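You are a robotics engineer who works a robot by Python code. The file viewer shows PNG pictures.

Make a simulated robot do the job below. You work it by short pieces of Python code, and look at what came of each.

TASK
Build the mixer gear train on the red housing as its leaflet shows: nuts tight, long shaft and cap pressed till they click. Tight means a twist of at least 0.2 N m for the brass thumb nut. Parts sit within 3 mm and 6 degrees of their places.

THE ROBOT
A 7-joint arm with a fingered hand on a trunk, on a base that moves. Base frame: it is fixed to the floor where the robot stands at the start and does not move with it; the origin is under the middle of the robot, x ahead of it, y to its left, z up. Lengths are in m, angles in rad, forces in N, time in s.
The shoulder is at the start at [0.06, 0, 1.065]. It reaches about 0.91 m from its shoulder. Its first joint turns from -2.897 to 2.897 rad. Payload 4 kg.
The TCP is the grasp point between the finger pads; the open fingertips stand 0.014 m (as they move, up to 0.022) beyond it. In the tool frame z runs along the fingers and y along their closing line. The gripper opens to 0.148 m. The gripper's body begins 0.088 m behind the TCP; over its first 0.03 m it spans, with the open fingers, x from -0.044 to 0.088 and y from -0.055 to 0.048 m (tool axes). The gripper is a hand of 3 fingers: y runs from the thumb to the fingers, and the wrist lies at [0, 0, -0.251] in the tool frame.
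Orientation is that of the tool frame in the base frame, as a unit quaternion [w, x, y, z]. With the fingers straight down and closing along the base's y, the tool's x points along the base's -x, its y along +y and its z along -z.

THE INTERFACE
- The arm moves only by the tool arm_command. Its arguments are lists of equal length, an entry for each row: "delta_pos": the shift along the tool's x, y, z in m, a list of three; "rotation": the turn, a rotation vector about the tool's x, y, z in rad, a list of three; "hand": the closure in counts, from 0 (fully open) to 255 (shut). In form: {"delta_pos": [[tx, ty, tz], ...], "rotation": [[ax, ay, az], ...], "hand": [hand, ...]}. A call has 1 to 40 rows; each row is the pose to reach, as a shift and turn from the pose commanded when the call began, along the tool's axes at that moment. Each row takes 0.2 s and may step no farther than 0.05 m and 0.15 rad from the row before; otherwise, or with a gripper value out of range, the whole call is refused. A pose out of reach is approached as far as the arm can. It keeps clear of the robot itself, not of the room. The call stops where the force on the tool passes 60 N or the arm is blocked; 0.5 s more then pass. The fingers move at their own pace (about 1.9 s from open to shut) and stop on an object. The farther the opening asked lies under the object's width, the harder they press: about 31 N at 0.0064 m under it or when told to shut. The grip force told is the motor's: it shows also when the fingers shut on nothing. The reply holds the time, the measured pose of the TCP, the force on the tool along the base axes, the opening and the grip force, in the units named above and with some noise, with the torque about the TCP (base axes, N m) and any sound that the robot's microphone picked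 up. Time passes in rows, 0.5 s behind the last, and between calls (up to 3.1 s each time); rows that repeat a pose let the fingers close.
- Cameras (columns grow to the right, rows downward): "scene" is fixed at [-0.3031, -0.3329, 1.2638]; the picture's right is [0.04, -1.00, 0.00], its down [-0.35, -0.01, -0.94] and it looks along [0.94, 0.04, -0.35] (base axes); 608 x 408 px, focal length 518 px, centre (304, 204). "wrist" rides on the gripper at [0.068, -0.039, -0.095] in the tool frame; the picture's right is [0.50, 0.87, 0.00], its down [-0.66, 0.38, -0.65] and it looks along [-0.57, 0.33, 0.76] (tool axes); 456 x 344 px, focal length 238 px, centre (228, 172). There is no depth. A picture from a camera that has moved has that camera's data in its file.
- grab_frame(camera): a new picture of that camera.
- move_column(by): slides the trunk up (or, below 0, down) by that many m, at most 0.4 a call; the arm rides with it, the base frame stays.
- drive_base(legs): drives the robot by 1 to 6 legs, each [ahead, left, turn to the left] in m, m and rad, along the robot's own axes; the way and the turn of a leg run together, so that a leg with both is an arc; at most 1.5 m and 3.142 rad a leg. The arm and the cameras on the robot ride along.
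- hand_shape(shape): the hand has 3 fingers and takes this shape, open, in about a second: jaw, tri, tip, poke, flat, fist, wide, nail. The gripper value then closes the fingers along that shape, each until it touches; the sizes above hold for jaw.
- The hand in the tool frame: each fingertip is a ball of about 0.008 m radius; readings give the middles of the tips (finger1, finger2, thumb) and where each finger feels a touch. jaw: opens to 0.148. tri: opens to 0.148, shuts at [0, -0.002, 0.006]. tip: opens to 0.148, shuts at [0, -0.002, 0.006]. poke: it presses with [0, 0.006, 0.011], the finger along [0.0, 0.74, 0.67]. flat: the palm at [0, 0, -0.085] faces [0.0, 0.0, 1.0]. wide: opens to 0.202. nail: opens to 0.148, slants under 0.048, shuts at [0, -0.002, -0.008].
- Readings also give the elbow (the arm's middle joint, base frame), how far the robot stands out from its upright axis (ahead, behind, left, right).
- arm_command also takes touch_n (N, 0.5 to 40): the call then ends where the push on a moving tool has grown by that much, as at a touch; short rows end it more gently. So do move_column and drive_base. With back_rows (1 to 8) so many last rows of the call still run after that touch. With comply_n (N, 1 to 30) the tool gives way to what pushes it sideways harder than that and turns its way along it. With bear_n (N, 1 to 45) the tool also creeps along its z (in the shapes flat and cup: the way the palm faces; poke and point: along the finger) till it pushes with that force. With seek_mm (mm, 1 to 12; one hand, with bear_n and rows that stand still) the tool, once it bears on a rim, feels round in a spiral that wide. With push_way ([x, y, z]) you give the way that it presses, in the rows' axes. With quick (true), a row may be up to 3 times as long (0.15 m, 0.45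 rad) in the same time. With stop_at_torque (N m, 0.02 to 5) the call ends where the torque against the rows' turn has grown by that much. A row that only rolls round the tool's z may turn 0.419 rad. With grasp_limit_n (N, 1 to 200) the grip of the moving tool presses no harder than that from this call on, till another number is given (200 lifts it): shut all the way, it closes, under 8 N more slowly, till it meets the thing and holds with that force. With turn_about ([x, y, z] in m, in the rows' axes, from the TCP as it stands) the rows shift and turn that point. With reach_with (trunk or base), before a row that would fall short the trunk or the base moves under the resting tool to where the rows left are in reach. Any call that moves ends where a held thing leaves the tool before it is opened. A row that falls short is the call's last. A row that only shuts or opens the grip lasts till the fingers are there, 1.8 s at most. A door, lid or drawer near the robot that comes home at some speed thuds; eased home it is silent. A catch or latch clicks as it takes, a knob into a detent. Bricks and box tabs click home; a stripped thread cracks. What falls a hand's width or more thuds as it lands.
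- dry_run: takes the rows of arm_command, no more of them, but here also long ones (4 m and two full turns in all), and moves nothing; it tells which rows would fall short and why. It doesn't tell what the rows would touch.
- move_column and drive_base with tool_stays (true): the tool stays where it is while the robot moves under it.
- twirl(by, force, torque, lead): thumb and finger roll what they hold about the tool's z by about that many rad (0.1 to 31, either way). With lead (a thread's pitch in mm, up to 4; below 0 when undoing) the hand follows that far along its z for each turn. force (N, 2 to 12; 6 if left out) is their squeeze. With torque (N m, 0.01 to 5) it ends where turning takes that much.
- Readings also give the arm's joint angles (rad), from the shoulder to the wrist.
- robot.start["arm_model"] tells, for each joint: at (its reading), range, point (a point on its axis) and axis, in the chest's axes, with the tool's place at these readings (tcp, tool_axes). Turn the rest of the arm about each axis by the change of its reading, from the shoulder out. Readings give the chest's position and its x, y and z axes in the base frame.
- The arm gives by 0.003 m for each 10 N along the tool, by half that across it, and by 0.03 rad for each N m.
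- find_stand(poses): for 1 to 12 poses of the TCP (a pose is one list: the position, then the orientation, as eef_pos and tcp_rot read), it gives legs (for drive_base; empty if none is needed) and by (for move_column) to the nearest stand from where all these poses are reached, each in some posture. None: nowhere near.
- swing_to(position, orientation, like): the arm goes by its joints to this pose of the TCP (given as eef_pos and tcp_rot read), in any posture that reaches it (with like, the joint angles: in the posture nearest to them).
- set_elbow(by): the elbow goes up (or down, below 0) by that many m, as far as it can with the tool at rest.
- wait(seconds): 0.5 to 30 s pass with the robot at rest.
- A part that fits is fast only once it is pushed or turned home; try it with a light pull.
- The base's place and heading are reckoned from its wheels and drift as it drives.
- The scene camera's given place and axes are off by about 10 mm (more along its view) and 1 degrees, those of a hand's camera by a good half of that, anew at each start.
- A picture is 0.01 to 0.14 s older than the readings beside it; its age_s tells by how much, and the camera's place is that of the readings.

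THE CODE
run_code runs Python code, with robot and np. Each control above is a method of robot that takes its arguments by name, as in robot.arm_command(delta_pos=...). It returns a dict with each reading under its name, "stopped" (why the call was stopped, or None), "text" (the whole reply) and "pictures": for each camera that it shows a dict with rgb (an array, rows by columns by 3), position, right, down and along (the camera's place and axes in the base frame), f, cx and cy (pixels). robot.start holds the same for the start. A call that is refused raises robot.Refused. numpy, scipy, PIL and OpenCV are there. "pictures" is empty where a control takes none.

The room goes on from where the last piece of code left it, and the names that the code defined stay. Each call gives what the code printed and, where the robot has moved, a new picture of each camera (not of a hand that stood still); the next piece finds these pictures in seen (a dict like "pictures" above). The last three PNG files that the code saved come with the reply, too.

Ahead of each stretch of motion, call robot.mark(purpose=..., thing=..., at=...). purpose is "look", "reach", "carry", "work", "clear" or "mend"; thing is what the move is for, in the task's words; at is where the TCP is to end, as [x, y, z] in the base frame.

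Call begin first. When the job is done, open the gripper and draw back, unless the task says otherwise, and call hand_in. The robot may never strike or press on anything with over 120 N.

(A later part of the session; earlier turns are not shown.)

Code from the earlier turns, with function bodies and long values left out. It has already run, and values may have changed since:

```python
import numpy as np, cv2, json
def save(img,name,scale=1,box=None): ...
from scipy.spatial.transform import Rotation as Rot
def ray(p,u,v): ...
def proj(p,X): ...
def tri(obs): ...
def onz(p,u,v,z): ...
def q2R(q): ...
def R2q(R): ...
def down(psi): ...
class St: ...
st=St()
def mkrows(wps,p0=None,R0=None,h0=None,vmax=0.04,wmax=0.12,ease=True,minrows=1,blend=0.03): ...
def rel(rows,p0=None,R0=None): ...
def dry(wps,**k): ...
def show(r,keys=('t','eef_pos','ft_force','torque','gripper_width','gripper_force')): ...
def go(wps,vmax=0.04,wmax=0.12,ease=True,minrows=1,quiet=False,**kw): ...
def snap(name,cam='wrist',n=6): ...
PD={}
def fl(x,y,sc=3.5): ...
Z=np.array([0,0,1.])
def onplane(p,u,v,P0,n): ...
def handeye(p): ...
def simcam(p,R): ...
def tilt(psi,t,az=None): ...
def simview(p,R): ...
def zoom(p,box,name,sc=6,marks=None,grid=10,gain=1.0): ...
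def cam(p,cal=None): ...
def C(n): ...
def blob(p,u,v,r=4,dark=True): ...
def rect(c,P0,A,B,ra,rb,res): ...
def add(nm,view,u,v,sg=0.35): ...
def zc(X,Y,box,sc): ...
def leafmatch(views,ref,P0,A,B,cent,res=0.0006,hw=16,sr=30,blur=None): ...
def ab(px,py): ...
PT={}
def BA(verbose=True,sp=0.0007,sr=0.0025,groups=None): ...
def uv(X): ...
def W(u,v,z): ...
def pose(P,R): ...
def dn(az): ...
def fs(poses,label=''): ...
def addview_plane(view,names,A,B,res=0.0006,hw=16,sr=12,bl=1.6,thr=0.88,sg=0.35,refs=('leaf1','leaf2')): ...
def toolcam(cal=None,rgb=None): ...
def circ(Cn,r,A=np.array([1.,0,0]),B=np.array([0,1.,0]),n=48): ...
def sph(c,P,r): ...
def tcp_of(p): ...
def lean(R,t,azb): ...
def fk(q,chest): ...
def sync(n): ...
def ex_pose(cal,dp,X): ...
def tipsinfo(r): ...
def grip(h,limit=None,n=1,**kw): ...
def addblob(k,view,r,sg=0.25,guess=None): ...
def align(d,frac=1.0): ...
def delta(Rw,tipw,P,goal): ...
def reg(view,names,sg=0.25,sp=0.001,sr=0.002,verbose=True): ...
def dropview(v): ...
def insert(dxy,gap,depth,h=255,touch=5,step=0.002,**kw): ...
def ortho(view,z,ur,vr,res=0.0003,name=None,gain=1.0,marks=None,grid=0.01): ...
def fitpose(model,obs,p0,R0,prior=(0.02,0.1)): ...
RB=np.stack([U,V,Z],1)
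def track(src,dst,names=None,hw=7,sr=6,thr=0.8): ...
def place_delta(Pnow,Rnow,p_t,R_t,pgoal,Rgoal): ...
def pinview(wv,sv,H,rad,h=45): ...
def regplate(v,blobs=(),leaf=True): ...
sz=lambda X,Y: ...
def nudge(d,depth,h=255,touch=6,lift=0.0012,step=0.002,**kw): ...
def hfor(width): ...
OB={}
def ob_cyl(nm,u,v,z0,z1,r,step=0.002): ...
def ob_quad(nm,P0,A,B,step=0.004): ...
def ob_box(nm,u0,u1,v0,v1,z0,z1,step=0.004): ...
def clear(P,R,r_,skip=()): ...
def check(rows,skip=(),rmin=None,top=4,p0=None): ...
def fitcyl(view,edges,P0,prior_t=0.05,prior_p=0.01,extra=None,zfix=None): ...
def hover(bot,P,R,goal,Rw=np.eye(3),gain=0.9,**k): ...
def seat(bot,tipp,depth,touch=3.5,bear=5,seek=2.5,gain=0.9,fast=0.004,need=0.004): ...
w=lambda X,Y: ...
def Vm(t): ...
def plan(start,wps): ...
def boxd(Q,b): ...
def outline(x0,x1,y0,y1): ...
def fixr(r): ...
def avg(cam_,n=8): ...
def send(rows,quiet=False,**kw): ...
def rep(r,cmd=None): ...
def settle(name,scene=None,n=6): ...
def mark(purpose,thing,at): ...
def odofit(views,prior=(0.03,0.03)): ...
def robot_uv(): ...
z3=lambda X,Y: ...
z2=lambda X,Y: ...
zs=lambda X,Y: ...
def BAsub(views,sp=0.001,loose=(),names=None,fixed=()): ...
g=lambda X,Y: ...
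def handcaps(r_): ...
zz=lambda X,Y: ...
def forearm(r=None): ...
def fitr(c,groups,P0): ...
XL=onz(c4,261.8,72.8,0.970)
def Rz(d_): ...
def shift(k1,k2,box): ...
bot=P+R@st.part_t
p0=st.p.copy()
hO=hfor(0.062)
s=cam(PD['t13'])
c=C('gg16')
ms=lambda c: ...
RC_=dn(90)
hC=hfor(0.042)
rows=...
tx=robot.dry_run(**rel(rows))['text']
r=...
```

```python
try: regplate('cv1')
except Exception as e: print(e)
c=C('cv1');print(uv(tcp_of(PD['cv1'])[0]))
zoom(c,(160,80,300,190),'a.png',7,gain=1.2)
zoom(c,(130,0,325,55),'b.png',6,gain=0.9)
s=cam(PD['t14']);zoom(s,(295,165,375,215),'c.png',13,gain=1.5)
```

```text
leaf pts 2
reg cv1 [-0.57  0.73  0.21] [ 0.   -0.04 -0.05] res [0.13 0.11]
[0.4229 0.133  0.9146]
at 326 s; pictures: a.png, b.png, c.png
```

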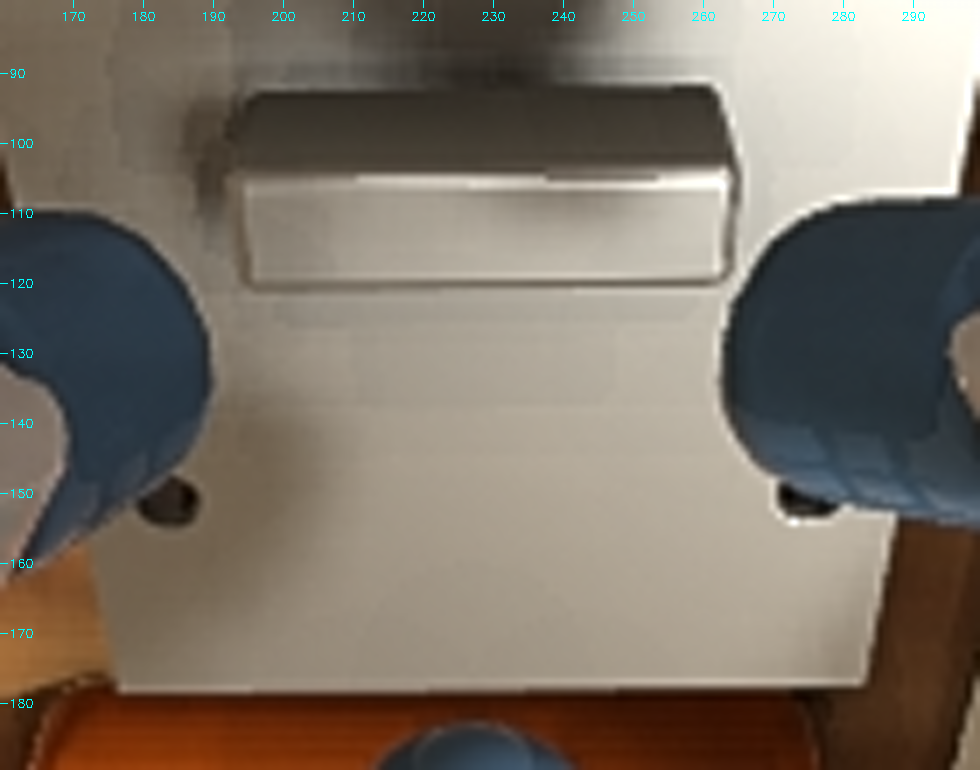

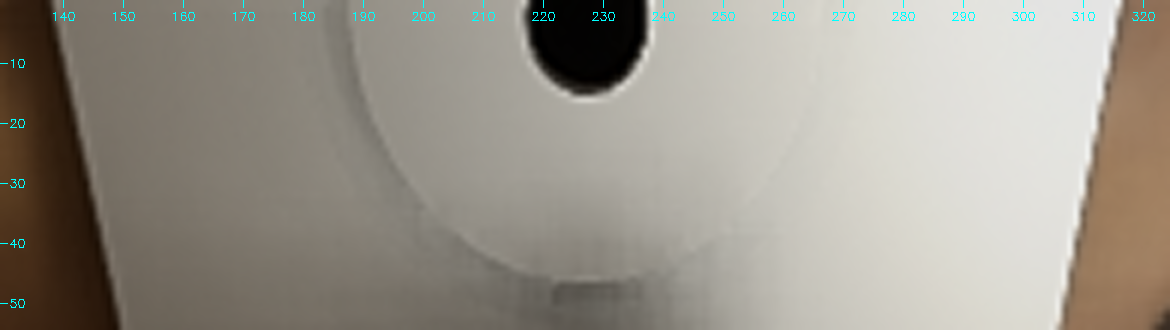

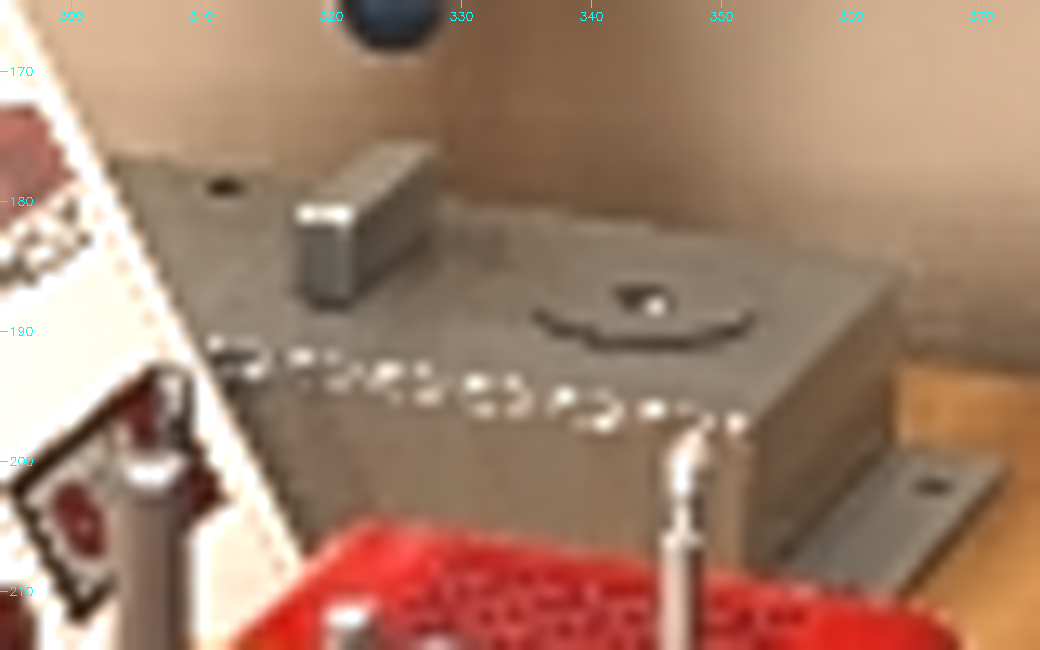

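```python
zt=0.8425
pts={'S+u':(183.3,151.2),'S-u':(275,150.2),'far+u':(176.2,178.6),'far-u':(283.3,177.6),'e+u':(138.3,0),'e+u2':(149.8,54),'e-u':(316.3,0),'e-u2':(306.3,54),'ribbase+u':(196,92.3),'ribbase-u':(262,91.7)}
for k,p in pts.items(): print(k,uv(onz(c,*p,zt)).round(4))
print('hole far edge',uv(onz(c,227.5,16,0.8465)),'sides',uv(onz(c,216.8,2,0.8465)),uv(onz(c,238.3,2,0.8465)),'boss far',uv(onz(c,227.5,46.3,0.8465)),uv(onz(c,188,2,0.8465)))
for z in (0.858,0.8605,0.8625): print(z,[uv(onz(c,*p,z)).round(4)[:2].tolist() for p in [(192.8,104.3),(264.8,103.7),(194.5,121),(264,120)]])
E=[W(u_,v_,z_) for u_ in (0.398,0.448) for v_ in (0.126,0.138) for z_ in (0.8425,0.8605)]
zoom(s,(295,165,375,215),'c.png',13,[proj(s,e) for e in E]+[proj(s,PT[k]) for k in ('covL','covD2','covC1')],gain=1.5)
```

```text
S+u [0.4605 0.1773 0.8425]
S-u [0.3829 0.1771 0.8425]
far+u [0.4715 0.209  0.8425]
far-u [0.3714 0.2089 0.8425]
e+u [0.4713 0.0727 0.8425]
e+u2 [0.4713 0.1006 0.8425]
e-u [0.3724 0.0739 0.8425]
e-u2 [0.3722 0.1018 0.8425]
ribbase+u [0.4446 0.1259 0.8425]
ribbase-u [0.3982 0.1261 0.8425]
hole far edge [0.4218 0.0802 0.8465] sides [0.4275 0.0737 0.8465] [0.4158 0.0739 0.8465] boss far [0.422  0.0958 0.8465] [0.4432 0.0735 0.8465]
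0.858 [[0.4453, 0.1275], [0.3979, 0.1276], [0.4455, 0.1399], [0.3973, 0.1397]]
0.8605 [[0.4449, 0.1263], [0.3983, 0.1264], [0.445, 0.1384], [0.3977, 0.1383]]
0.8625 [[0.4445, 0.1253], [0.3986, 0.1255], [0.4447, 0.1373], [0.3981, 0.1371]]
at 326 s; pictures: c.png
```

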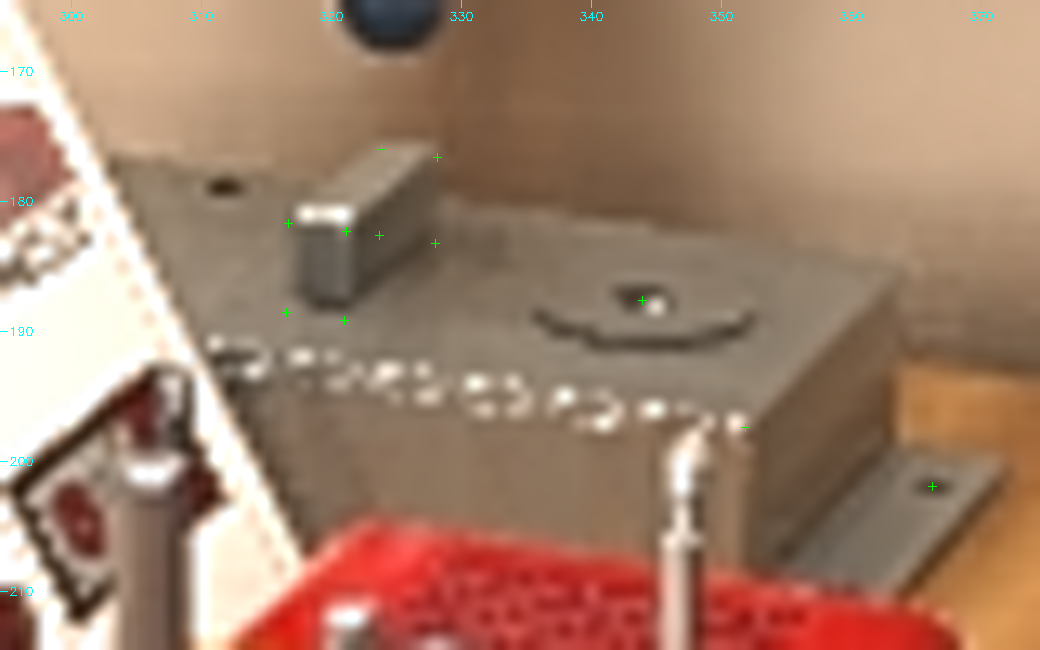

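```python
sync('cv1')
for k in ('cover','coverfl','rib'): OB.pop(k,None)
G=W(0.4216,0.128,0.8590)
r=go([(G+Z*0.022,st.R,hC),(G+Z*0.004,st.R,hC)],vmax=0.025)
r=send([(G+Z*x,st.R,hC) for x in (0.002,0.0)],touch_n=4)
snap('cv2',n=3);c=C('cv2');print(uv(tcp_of(PD['cv2'])[0]))
zoom(c,(130,40,330,260),'a.png',4,[proj(c,W(u_,v_,0.861)) for u_ in (0.3982,0.4448) for v_ in (0.126,0.138)],gain=1.2)
```

```text
stopped: no | t 326.7 uvz [0.4208 0.1306 0.8639] F [ 1.1 -0.2  0.2] T [0.0, 0.01, 0.0] w 0.0415 gf 0.1 cmd-meas [ 0.8 -2.6 -0.9]
stopped: no | t 327.5 uvz [0.4216 0.1296 0.8592] F [ 0.3 -1.2 -0.1] T [-0.01, 0.01, 0.01] w 0.0418 gf 0.1 cmd-meas [-0.  -1.6 -0.2]
   > touch: [[0.0237, 0.0146, 0.0151], -, -]
[0.4226 0.1312 0.8583]
at 327 s; pictures: scene, wrist, a.png
```

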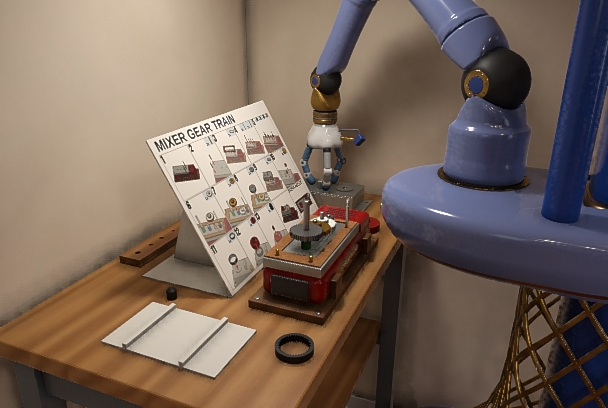

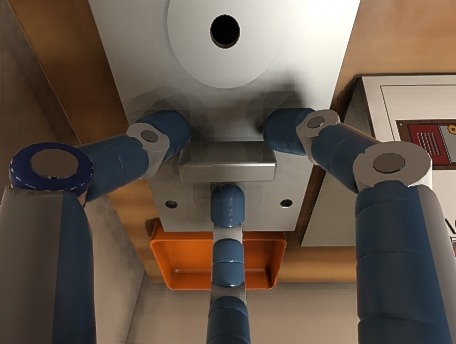

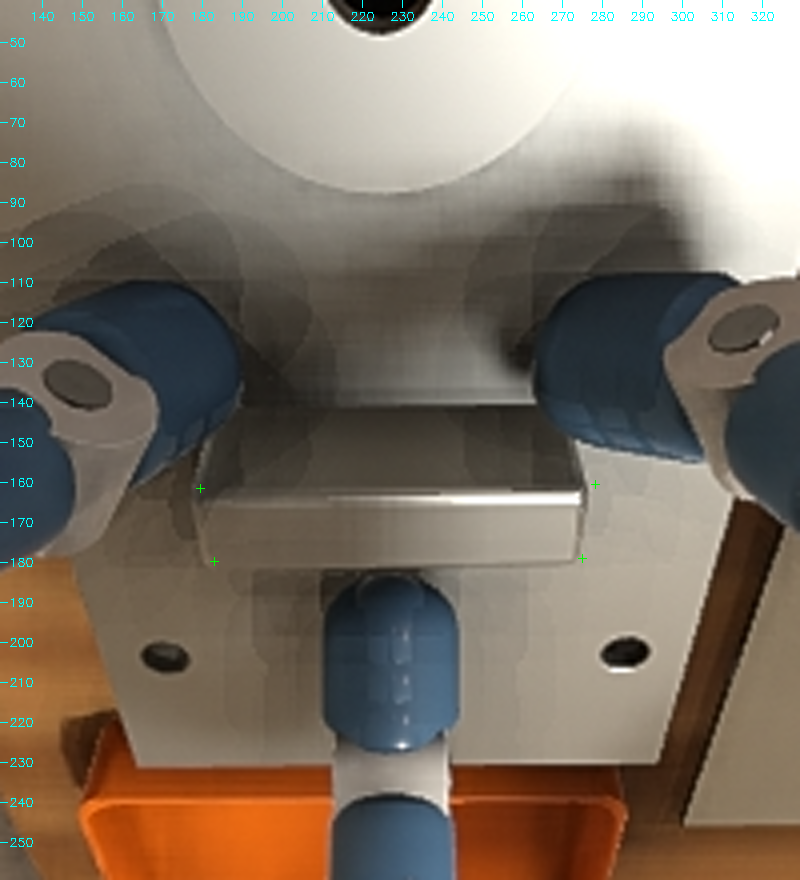

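```python
CM={'L':np.array([0,0,0.004]),'SR':np.array([0.103,0.0388,0]),'SF':np.array([0.103,-0.0388,0]),'FR':np.array([0.1348,0.05,0]),'FF':np.array([0.1348,-0.05,0])}
uL=blob(PD['cv2'],225,31,19);print(uL)
R0c=RB@Rz(90)
obs=[('L','cv2',uL[0],uL[1],0.4),('SF','cv2',170.8,203.8,0.3),('SR','cv2',285.6,202.8,0.3),('FF','cv2',163,231,0.4),('FR','cv2',294.3,230.2,0.4)]
pc,Rc=fitpose(CM,obs,W(0.4217,0.0742,0.8425),R0c);print(uv(pc),np.degrees(Rot.from_matrix(R0c.T@Rc).as_rotvec()))
P,R=tcp_of(PD['cv2']);print('TCP in cover frame',Rc.T@(P-pc))
want=np.array([0.0538,0,0]);d=Rc@((want-Rc.T@(P-pc))*[1,1,0]);print(RB.T@d*1e3)
q=st.p+d*0.9+Z*0.0004
r=send([(q,st.R,hfor(0.032)),(q,st.R,255),(q,st.R,255),(q,st.R,255)],grasp_limit_n=200);tipsinfo(r)
snap('cv3',n=3);save(PD['cv3']['rgb'],'a.png',2)
```

```text
(np.float64(224.5322388017723), np.float64(31.089668114433092))
fit res [0.2 0.3 0.3 0.9 0.6]
[0.4226 0.0748 0.8431] [0.1244 0.3608 0.178 ]
TCP in cover frame [ 0.0563 -0.0002  0.0155]
[-0.1695 -2.5248  0.0163]
stopped: no | t 328.9 uvz [0.4212 0.1274 0.8581] F [-0.4 -0.9  0.8] T [0.0, 0.0, -0.04] w 0.0256 gf 31.3 cmd-meas [ 0.3 -1.7  1.3]
   > mean force: [0.13, -0.18, 0.34]
   > touch: [[0.0027, -0.0017, -0.0006], [-0.0091, 0.0081, 0.0023], [-0.0029, -0.0082, 0.0012]]
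   tips [[0.0056, -0.0009, -0.0023], [-0.013, 0.0092, 0.0022], [-0.0002, -0.0105, 0.0003]] mean mm [-2.5 -0.7  0.1]
at 329 s; pictures: scene, wrist, a.png
```

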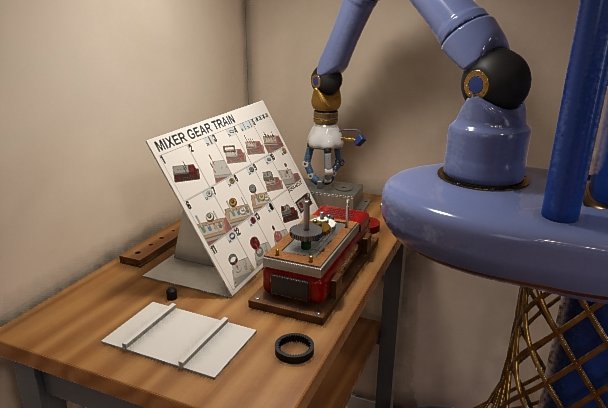

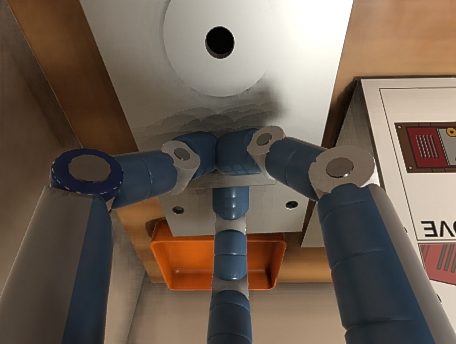

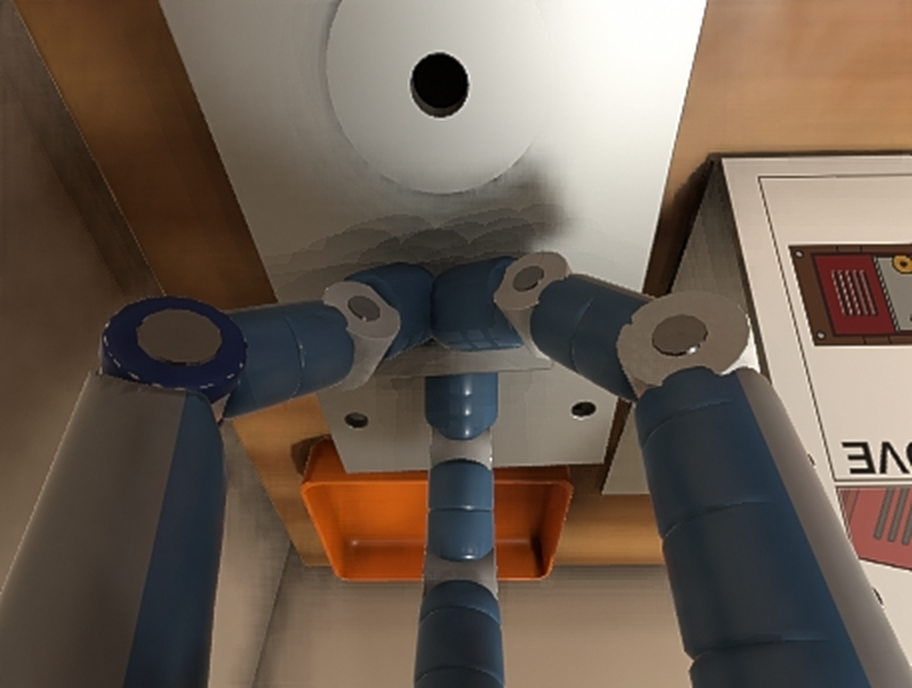

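```python
print(st.last['text'])
for k in ('gk1','gk2','gk3','gk3b','gk4','gk5','pre_L','in_L','y2','y3','y4','b2','b3'): 
    print(k,uv(PD[k]['eef']).round(3),PD[k]['tips'])
print(robot.start['arm_model'])
```

```text
t: 328.9
eef_pos: [0.9405, -0.3296, 0.8581]
tcp_rot: [0.003, -0.334, 0.943, -0.001]
ft_force: [-0.7, -0.7, 0.8]
mean force: [0.13, -0.18, 0.34]
torque: [0.0, 0.0, -0.04]
gripper_width: 0.0256
gripper_force: 31.3
shape: tip
fingertips: [[0.0056, -0.0009, -0.0023], [-0.013, 0.0092, 0.0022], [-0.0002, -0.0105, 0.0003]]
touch: [[0.0027, -0.0017, -0.0006], [-0.0091, 0.0081, 0.0023], [-0.0029, -0.0082, 0.0012]]
joint angles: [0.567, 0.747, 0.047, 1.897, -0.072, 0.494, -1.484]
elbow: [0.8028, -0.4566, 1.3782]
joints allow a turn about the tool's z of: [5.411, -2.269]
trunk travel left (down, up): [-0.589, 0.001]
robot x, y, heading: [0.5832, -0.6711, 1.234]
stands out: [0.504, 0.347, 0.327, 0.3]
chest position: [0.5838, -0.6731, 1.1536]
chest axes: [[0.3286, 0.9445, 0.0], [-0.9445, 0.3286, 0.0], [0.0, 0.0, 1.0]]
gk1 [-0.206  0.16   0.85 ] [[0.0687, 0.0403, 0.0064], [-0.069, 0.0401, 0.0059], [-0.0005, -0.0796, 0.0065]]
gk2 [-0.207  0.162  0.821] [[0.0515, 0.0295, 0.0073], [-0.0543, 0.0328, 0.0063], [0.0007, -0.0634, 0.0062]]
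gk3 [-0.009 -0.     0.965] [[0.0462, 0.0259, 0.0074], [-0.0545, 0.0305, 0.0062], [0.0007, -0.0634, 0.0062]]
gk3b [-0.01  -0.     0.965] [[0.0462, 0.0259, 0.0074], [-0.0545, 0.0305, 0.0062], [0.0007, -0.0634, 0.0062]]
gk4 [-0.016  0.002  0.954] [[0.0462, 0.0259, 0.0074], [-0.0545, 0.0305, 0.0062], [0.0007, -0.0634, 0.0062]]
gk5 [-0.018  0.001  0.896] [[0.0474, 0.0263, 0.0067], [-0.0543, 0.0302, 0.0073], [0.0007, -0.0634, 0.0062]]
pre_L [-0.003 -0.002  0.992] [[0.0114, 0.007, 0.0061], [-0.0046, 0.0037, 0.0055], [-0.0001, -0.0084, 0.0046]]
in_L [-0.    -0.003  0.961] [[0.0109, 0.0061, 0.0055], [-0.0062, 0.0023, 0.0057], [-0.0001, -0.0084, 0.0046]]
y2 [-0.113  0.121  0.815] [[0.0132, 0.0082, 0.006], [-0.0131, 0.0082, 0.0064], [0.0006, -0.0145, 0.006]]
y3 [0.078 0.001 0.965] [[0.0089, 0.0059, 0.0036], [-0.0082, 0.0044, 0.0045], [-0.0008, -0.0097, 0.0046]]
y4 [0.076 0.002 0.944] [[0.0089, 0.0059, 0.0036], [-0.0082, 0.0044, 0.0045], [-0.0008, -0.0097, 0.0046]]
b2 [ 0.038 -0.002  0.965] [[0.0108, 0.0062, 0.0048], [-0.0127, 0.0068, 0.0061], [0.0006, -0.0149, 0.0055]]
b3 [0.035 0.001 0.943] [[0.0108, 0.0062, 0.0048], [-0.0127, 0.0068, 0.0061], [0.0006, -0.0149, 0.0055]]
{'at': [-0.17802, -0.45501, -0.99082, 2.02493, -0.38293, 1.39225, -2.26212], 'range': [[-2.86234, 2.86234], [-1.46608, 2.05949], [-2.56563, 2.56563], [0.03491, 2.56563], [-2.86234, 2.86234], [-2.00713, 2.00713], [-3.00197, 3.00197]], 'point': [[0.0601, 0.0, -0.1617], [0.0601, 0.0, 0.0002], [0.0164, -0.0079, 0.0909], [-0.0624, -0.0531, 0.3113], [0.012, -0.1324, 0.3263], [0.1787, -0.2703, 0.2872], [0.1787, -0.2703, 0.2172]], 'axis': [[-0.0001, 0.0, -1.0], [-0.1771, 0.9842, 0.0], [-0.4325, -0.0778, 0.8983], [0.6425, 0.6724, 0.3676], [0.7582, -0.6273, -0.1777], [0.6375, 0.7705, 0.0], [-0.0001, 0.0001, -1.0]], 'slides':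 [False, False, False, False, False, False, False], 'tcp': [0.1787, -0.2703, 0.0365], 'tool_axes': [[-1.0, 0.0, 0.0001], [0.0, 1.0, 0.0001], [-0.0001, 0.0001, -1.0]]}
at 329 s; pictures: none, as the robot has not moved
```

```python
p=PD['cv3']
uL=blob(p,220,42,18);a_=blob(p,178.3,210,7);b_=blob(p,291.7,204.7,7);print(uL,a_,b_)
obs=[('L','cv3',uL[0],uL[1],0.4),('SF','cv3',*a_,0.3),('SR','cv3',*b_,0.3),('FF','cv3',172.5,236.3,0.5),('FR','cv3',301.5,231.3,0.5)]
pc3,Rc3=fitpose(CM,obs,pc,Rc);print(uv(pc3),np.degrees(Rot.from_matrix(R0c.T@Rc3).as_rotvec()))
P,R=tcp_of(p);print('TCP in cover frame',Rc3.T@(P-pc3))
for t in st.last['fingertips']: print('tip in cover frame',(Rc3.T@(P+R@np.array(t)-pc3)).round(4))
for t in [[0.0027,-0.0017,-0.0006],[-0.0091,0.0081,0.0023],[-0.0029,-0.0082,0.0012]]: print('touch in cover frame',(Rc3.T@(P+R@np.array(t)-pc3)).round(4))
for az in (210,30):
    rows=mkrows([(st.p+Z*0.03,st.R),(st.p+Z*0.03,dn((90+az)/2)),(st.p+Z*0.03,dn(az)),(st.p,dn(az))])
    print(az,robot.dry_run(**rel(rows))['text'])
zoom(C('cv3'),(150,110,310,250),'a.png',6,gain=1.6)
```

```text
(np.float64(219.34005230861737), np.float64(42.05204431992059)) (np.float64(177.74112075769534), np.float64(209.9653651515855)) (np.float64(291.4149490914804), np.float64(204.0850024857045))
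fit res [0.2 0.5 1.  0.4 1.1]
[0.4241 0.076  0.8447] [-0.137   0.2372  3.2633]
TCP in cover frame [ 0.0528 -0.0013  0.0152]
tip in cover frame [0.0476 0.0011 0.0174]
tip in cover frame [ 0.0687 -0.0009  0.0131]
tip in cover frame [ 0.0471 -0.0101  0.0148]
touch in cover frame [ 0.0496 -0.0012  0.0157]
touch in cover frame [0.0649 0.0004 0.013 ]
touch in cover frame [ 0.0506 -0.0097  0.014 ]
210 every row is in reach
fingertips at the last pose, as now bent (base frame): [[0.947, -0.33, 0.861], [0.926, -0.334, 0.857], [0.945, -0.32, 0.858]]
30 every row is in reach
fingertips at the last pose, as now bent (base frame): [[0.935, -0.33, 0.861], [0.956, -0.326, 0.857], [0.937, -0.34, 0.858]]
at 329 s; pictures: scene, wrist, a.png
```

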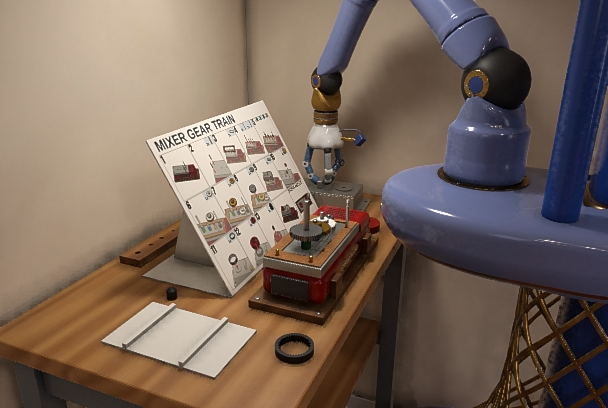

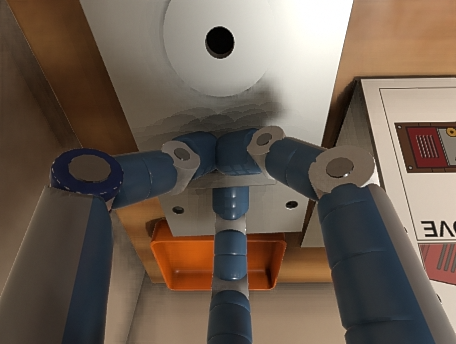

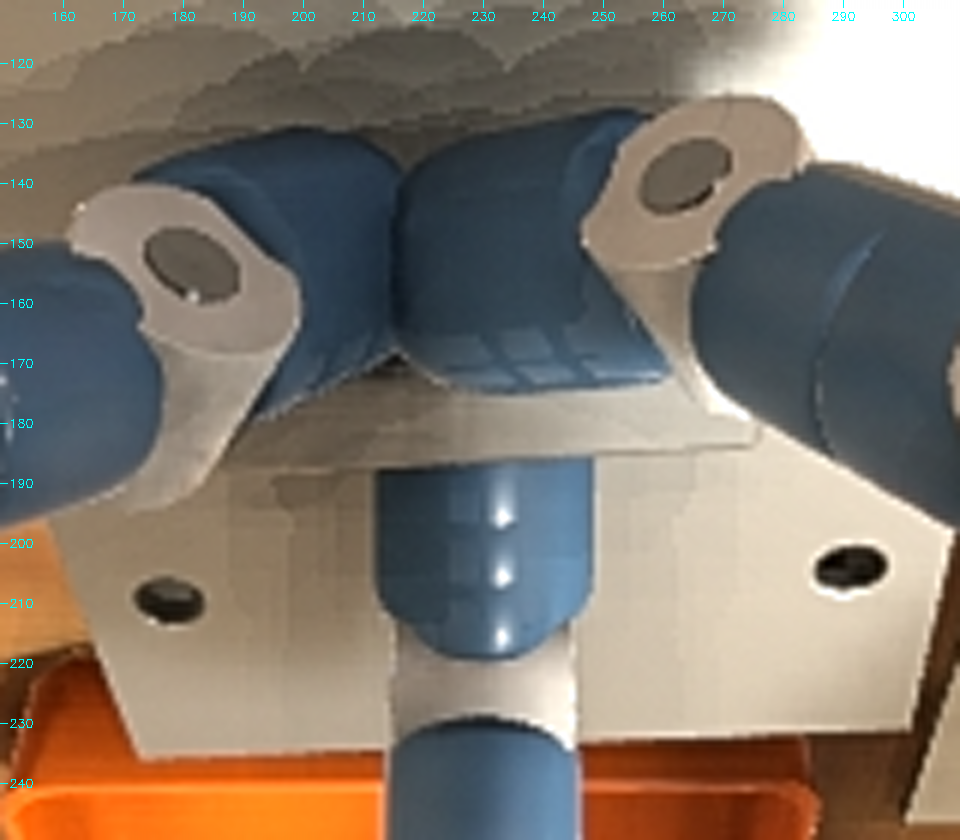

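```python
mark('mend','cover',W(0.4216,0.128,0.857))
d=Rc3@((np.array([0.0538,0,0])-Rc3.T@(P-pc3))*[1,1,0]);RC_=dn(92.5);hO=hfor(0.034)
q=st.p+Z*0.001
r=send([(q,st.R,hO),(q,st.R,hO),(q+d,RC_,hO)]);tipsinfo(r)
q=st.p.copy()
r=send([(q-Z*x,st.R,hO) for x in (0.0015,0.003,0.0045,0.006)],touch_n=4);tipsinfo(r)
r=send([(st.p,st.R,255)]*5,grasp_limit_n=7,bear_n=6);tipsinfo(r);st.R=RC_
snap('cv4',n=3);save(PD['cv4']['rgb'],'a.png',2)
```

```text
stopped: no | t 330.0 uvz [0.4198 0.1283 0.8608] F [-0.3 -0.6 -0.8] T [-0.02, -0.02, 0.0] w 0.0342 gf 0.1 cmd-meas [ 0.3 -1.6 -0.4]
   > touch: [-, -, [-0.0067, -0.0117, 0.0014]]
   tips [[0.0105, 0.0, -0.0022], [-0.0169, 0.0118, 0.0024], [0.0, -0.0157, 0.0007]] mean mm [-2.1 -1.3  0.3]
stopped: no | t 331.1 uvz [0.4198 0.1272 0.8556] F [-0.  -1.9  1.3] T [-0.01, -0.04, -0.06] w 0.0324 gf 0.1 cmd-meas [ 0.3 -0.5 -1.2]
   > touch: [[0.005, 0.0026, -0.0011], [-0.0138, 0.0057, 0.0087], [-0.0054, -0.0138, 0.0012]]
   tips [[0.0104, -0.0008, -0.0003], [-0.0158, 0.0115, 0.0019], [0.0, -0.0157, 0.0007]] mean mm [-1.8 -1.7  0.8]
stopped: no | t 332.8 uvz [0.4191 0.1304 0.8578] F [-2.2 -0.1  3.4] T [0.07, 0.03, 0.0] w 0.0203 gf 7.2 cmd-meas [ 1.  -3.7 -3.4]
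   > mean force: [-2.43, -1.26, 8.73]
   > touch: [[0.0036, 0.0031, 0.0066], [-0.011, 0.0076, 0.0077], -]
   tips [[0.008, 0.0001, 0.0046], [-0.0149, 0.0083, 0.006], [0.0, -0.0181, 0.0042]] mean mm [-2.3 -3.2  4.9]
at 333 s; pictures: scene, wrist, a.png
```

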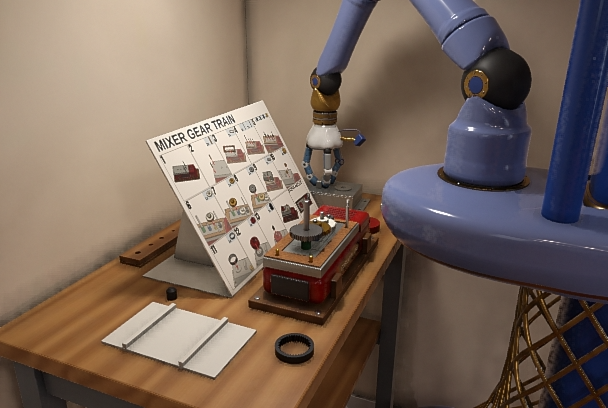

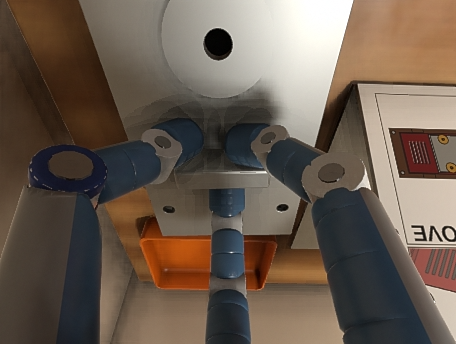

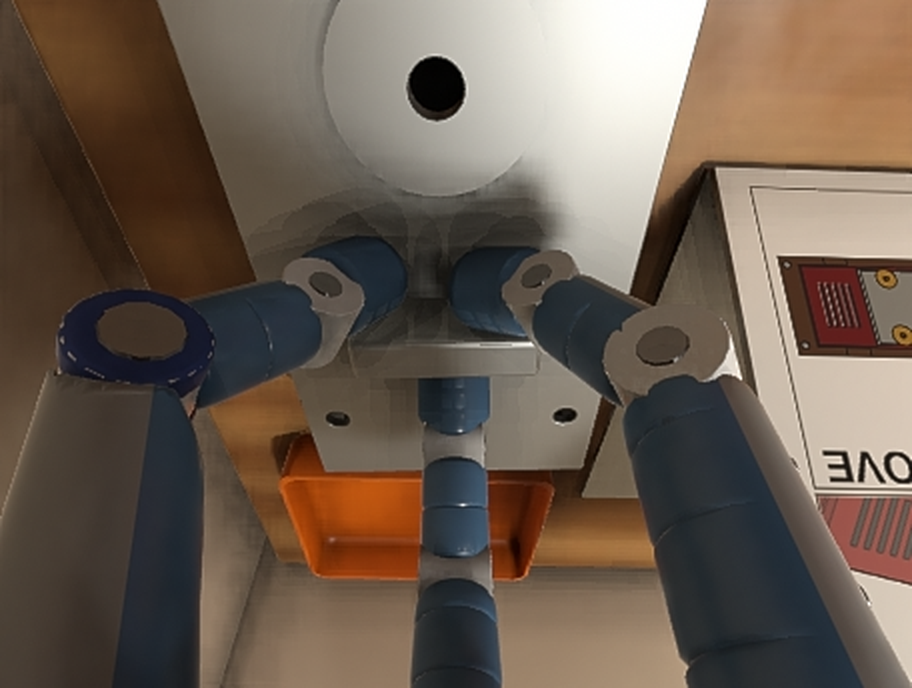

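```python
def fitcover(view,guess,extra=(),show=True,name='a.png'):
    c=C(view);p=PD[view];pg,Rg=guess;obs=list(extra)
    for k,rr in (('L',18),('SF',7),('SR',7)):
        if any(o[0]==k for o in obs): continue
        q=proj(c,pg+Rg@CM[k]);b=blob(p,q[0],q[1],rr);obs.append((k,view,b[0],b[1],0.35))
    pc_,Rc_=fitpose(CM,obs,pg,Rg)
    if show:
        L=[circ(pc_+Rc_@CM['L'],0.0058,Rc_[:,0],Rc_[:,1]),circ(pc_+Rc_@CM['L'],0.0215,Rc_[:,0],Rc_[:,1]),circ(pc_+Rc_@CM['SF'],0.0037,Rc_[:,0],Rc_[:,1]),circ(pc_+Rc_@CM['SR'],0.0037,Rc_[:,0],Rc_[:,1]),
           np.array([pc_+Rc_@np.array(x) for x in [(-0.02,0.0495,0),(0.1348,0.0495,0),(0.1348,-0.0495,0),(-0.02,-0.0495,0)]]),
           np.array([pc_+Rc_@np.array(x) for x in [(0.0518,0.0233,0.0185),(0.0638,0.0233,0.0185),(0.0638,-0.0233,0.0185),(0.0518,-0.0233,0.0185),(0.0518,0.0233,0.0185)]])]
        zoom(c,(70,0,380,260),name,3.5,[proj(c,x) for x in L],gain=1.1)
    return pc_,Rc_
pc4,Rc4=fitcover('cv4',(pc3,Rc3),extra=[('FF','cv4',163,234.5,0.5),('FR','cv4',290.5,234,0.5),('SF','cv4',*blob(PD['cv4'],169,209.5,7),0.3),('SR','cv4',*blob(PD['cv4'],282.5,207.5,7),0.3),('L','cv4',*blob(PD['cv4'],218,44,18),0.3)])
print(uv(pc4),np.degrees(Rot.from_matrix(R0c.T@Rc4).as_rotvec()))
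P,R=tcp_of(PD['cv4']);print('TCP in cover frame',Rc4.T@(P-pc4),'az',np.degrees(Rot.from_matrix(R@dn(90).T).as_rotvec()))
for t in st.last['fingertips']: print('tip in cover frame',(Rc4.T@(P+R@np.array(t)-pc4)).round(4))
r=fixr(robot.wait(seconds=1));st.last=r;rep(r);tipsinfo(r)
```

```text
fit res [2.3 1.6 1.3 0.6 0.3]
[0.4251 0.0782 0.8459] [0.0606 0.4374 3.3753]
TCP in cover frame [0.0523 0.0021 0.0145] az [ 0.3806 -0.3298  2.4556]
tip in cover frame [0.0455 0.0063 0.0098]
tip in cover frame [0.0694 0.0016 0.0088]
tip in cover frame [ 0.0431 -0.0134  0.0102]
stopped: no | t 333.8 uvz [0.4193 0.1305 0.8576] F [-2.5  0.8  2.3] T [0.06, 0.01, 0.01] w 0.0194 gf 7.5 cmd-meas 
   > mean force: [-1.91, 1.07, 2.56]
   > touch: [[0.0035, 0.0016, 0.0053], [-0.0109, 0.0068, 0.0085], [-0.0059, -0.014, 0.0031]]
   tips [[0.0087, -0.0004, 0.0051], [-0.0152, 0.0075, 0.0055], [0.0007, -0.0176, 0.0027]] mean mm [-1.9 -3.5  4.4]
at 334 s; pictures: scene, wrist, a.png
```

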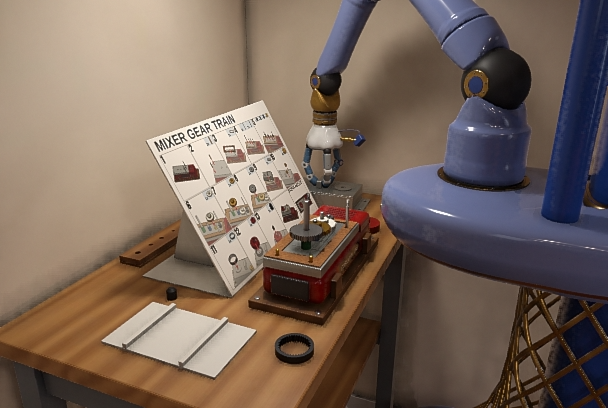

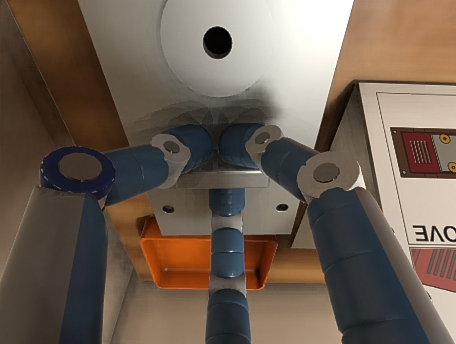

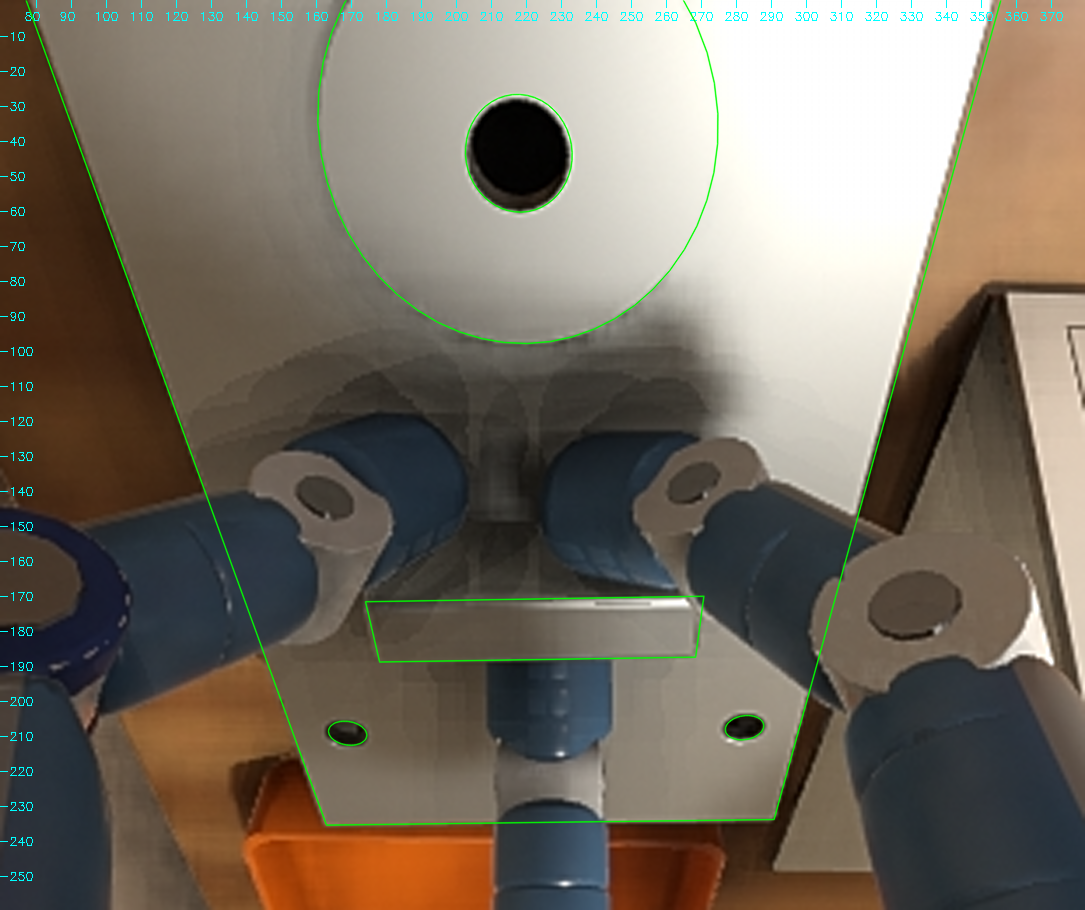

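```python
st.p=np.array(st.last['eef_pos'])
r=send([(st.p,st.R,255)]*5,grasp_limit_n=20,bear_n=4);tipsinfo(r);st.R=RC_
snap('cv5',n=3)
pc5,Rc5=fitcover('cv5',(pc4,Rc4))
print(uv(pc5),np.degrees(Rot.from_matrix(R0c.T@Rc5).as_rotvec()))
P,R=tcp_of(PD['cv5']);print('TCP in cover frame',Rc5.T@(P-pc5),'az',np.degrees(Rot.from_matrix(R@dn(90).T).as_rotvec()))
for t in st.last['fingertips']: print('tip in cover frame',(Rc5.T@(P+R@np.array(t)-pc5)).round(4))
```

```text
stopped: no | t 335.1 uvz [0.4196 0.128  0.8579] F [-0.1 -1.5  6.1] T [0.16, -0.01, -0.06] w 0.018 gf 19.6 cmd-meas [-0.3  2.6 -0.3]
   > mean force: [-1.09, 0.79, 3.63]
   > touch: [[0.0019, -0.0035, 0.0033], [-0.011, 0.0056, 0.0073], [-0.0016, -0.0101, 0.0023]]
   tips [[0.0055, -0.0035, 0.004], [-0.0156, 0.0068, 0.0046], [-0.0008, -0.0128, 0.0021]] mean mm [-3.6 -3.2  3.6]
fit res [0. 0. 0.]
[0.4258 0.0766 0.8455] [-0.3298  0.64    3.3362]
TCP in cover frame [0.053  0.0027 0.0133] az [ 0.4238 -0.4549  2.1216]
tip in cover frame [0.0465 0.0026 0.0091]
tip in cover frame [0.0699 0.0005 0.009 ]
tip in cover frame [ 0.0471 -0.0086  0.0111]
at 335 s; pictures: scene, wrist, a.png
```

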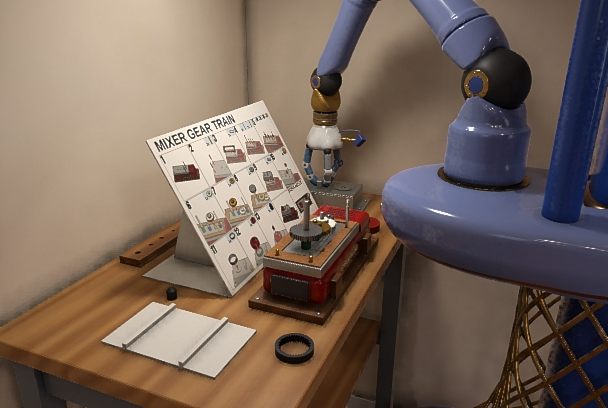

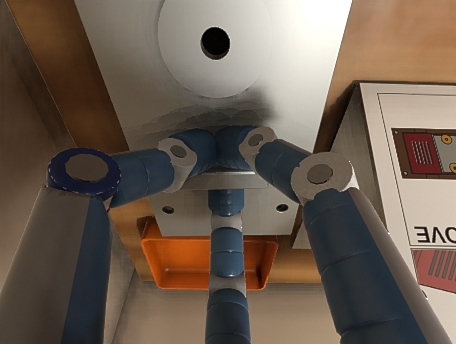

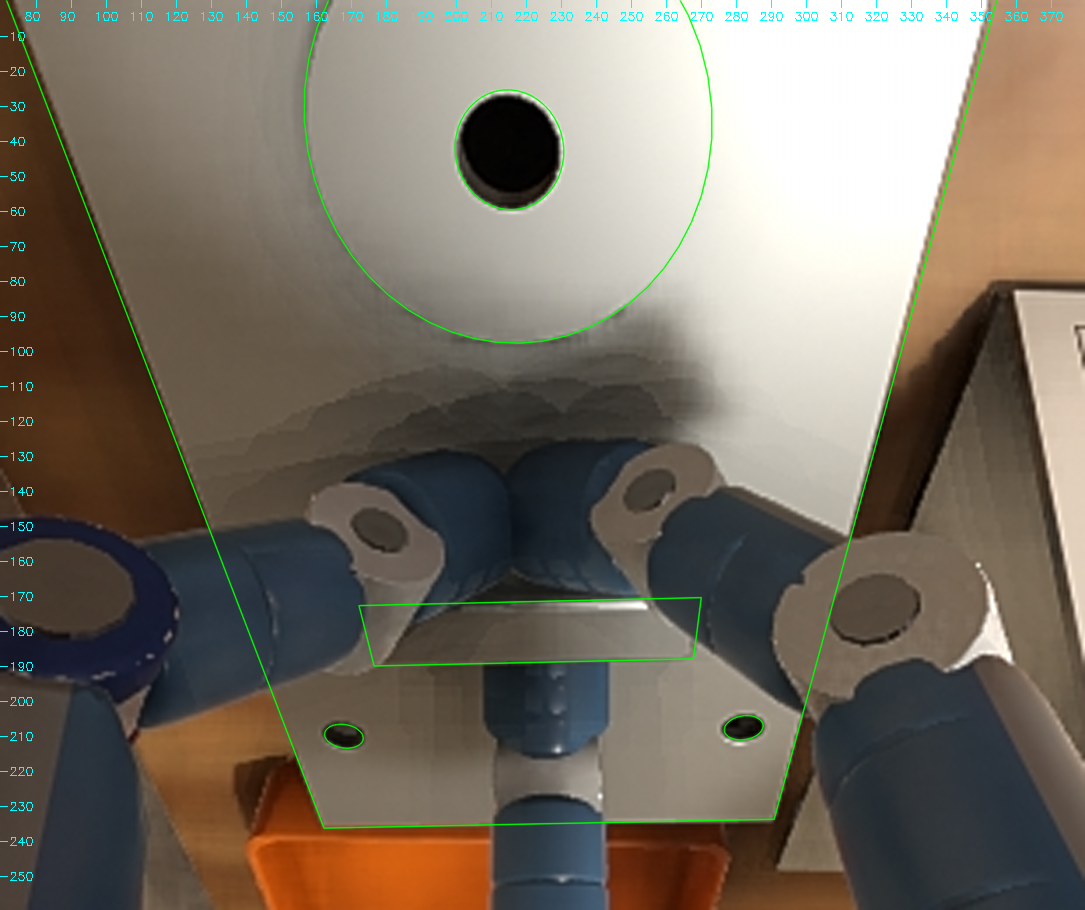

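```python
mark('carry','cover',W(0.0516,0.002,0.942))
p0=st.p.copy()
r=send([(p0+Z*x,st.R,255) for x in (0.003,0.007,0.012,0.017)]);tipsinfo(r)
def relcover(view,pr):
    P,R=tcp_of(PD[view]);g=(P+R@pr[0],R@pr[1]);pc_,Rc_=fitcover(view,g)
    print(view,'cover',uv(pc_),'roll/pitch/yaw',np.degrees(Rot.from_matrix(RB.T@Rc_).as_euler('xyz')).round(2),'TCP in cover',(Rc_.T@(P-pc_)).round(4))
    if PD[view]['tips']: print('   tips',[(Rc_.T@(P+R@np.array(t)-pc_)).round(4).tolist() for t in PD[view]['tips']])
    return (R.T@(pc_-P),R.T@Rc_),pc_,Rc_
pr=(R.T@(pc5-P),R.T@Rc5)
snap('cv6',n=3)
r=fixr(robot.wait(seconds=2));st.last=r;rep(r);snap('cv7',n=3)
save(np.hstack([PD['cv6']['rgb'],PD['cv7']['rgb']]),'b.png',1.5)
pr,pc_,Rc_=relcover('cv6',pr);pr,pc_,Rc_=relcover('cv7',pr)
```

```text
stopped: no | t 336.4 uvz [0.4186 0.1286 0.8734] F [ 0.6 -0.5 -5.5] T [0.08, -0.02, -0.01] w 0.0172 gf 19.8 cmd-meas [ 1.  -0.6  1.5]
   > touch: [[0.0016, -0.002, 0.0045], [-0.0108, 0.0059, 0.006], -]
   tips [[0.0055, -0.0035, 0.004], [-0.0142, 0.0078, 0.0046], [0.0003, -0.0121, 0.0018]] mean mm [-2.8 -2.6  3.5]
stopped: no | t 338.4 uvz [0.4186 0.1286 0.8733] F [ 0.5 -0.5 -5. ] T [0.02, -0.03, 0.0] w 0.0164 gf 20.5 cmd-meas 
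   > mean force: [0.04, 0.06, -4.61]
   > touch: [[0.0008, -0.0016, 0.0044], [-0.0125, 0.0049, 0.0064], [-0.0023, -0.0091, 0.0029]]
fit res [0. 0. 0.]
cv6 cover [0.4298 0.0774 0.8584] roll/pitch/yaw [ 0.13 -0.01 97.97] TCP in cover [0.0528 0.0025 0.0138]
   tips [[0.0464, 0.0029, 0.0098], [0.069, 0.0005, 0.0094], [0.0456, -0.0071, 0.012]]
fit res [0. 0. 0.]
cv7 cover [0.4261 0.0766 0.8608] roll/pitch/yaw [-0.8   1.21 93.23] TCP in cover [0.0528 0.0029 0.0124]
   tips [[0.0473, 0.0047, 0.0083], [0.0697, 0.0013, 0.0077], [0.0464, -0.0073, 0.0103]]
at 338 s; pictures: scene, wrist, b.png, a.png
```

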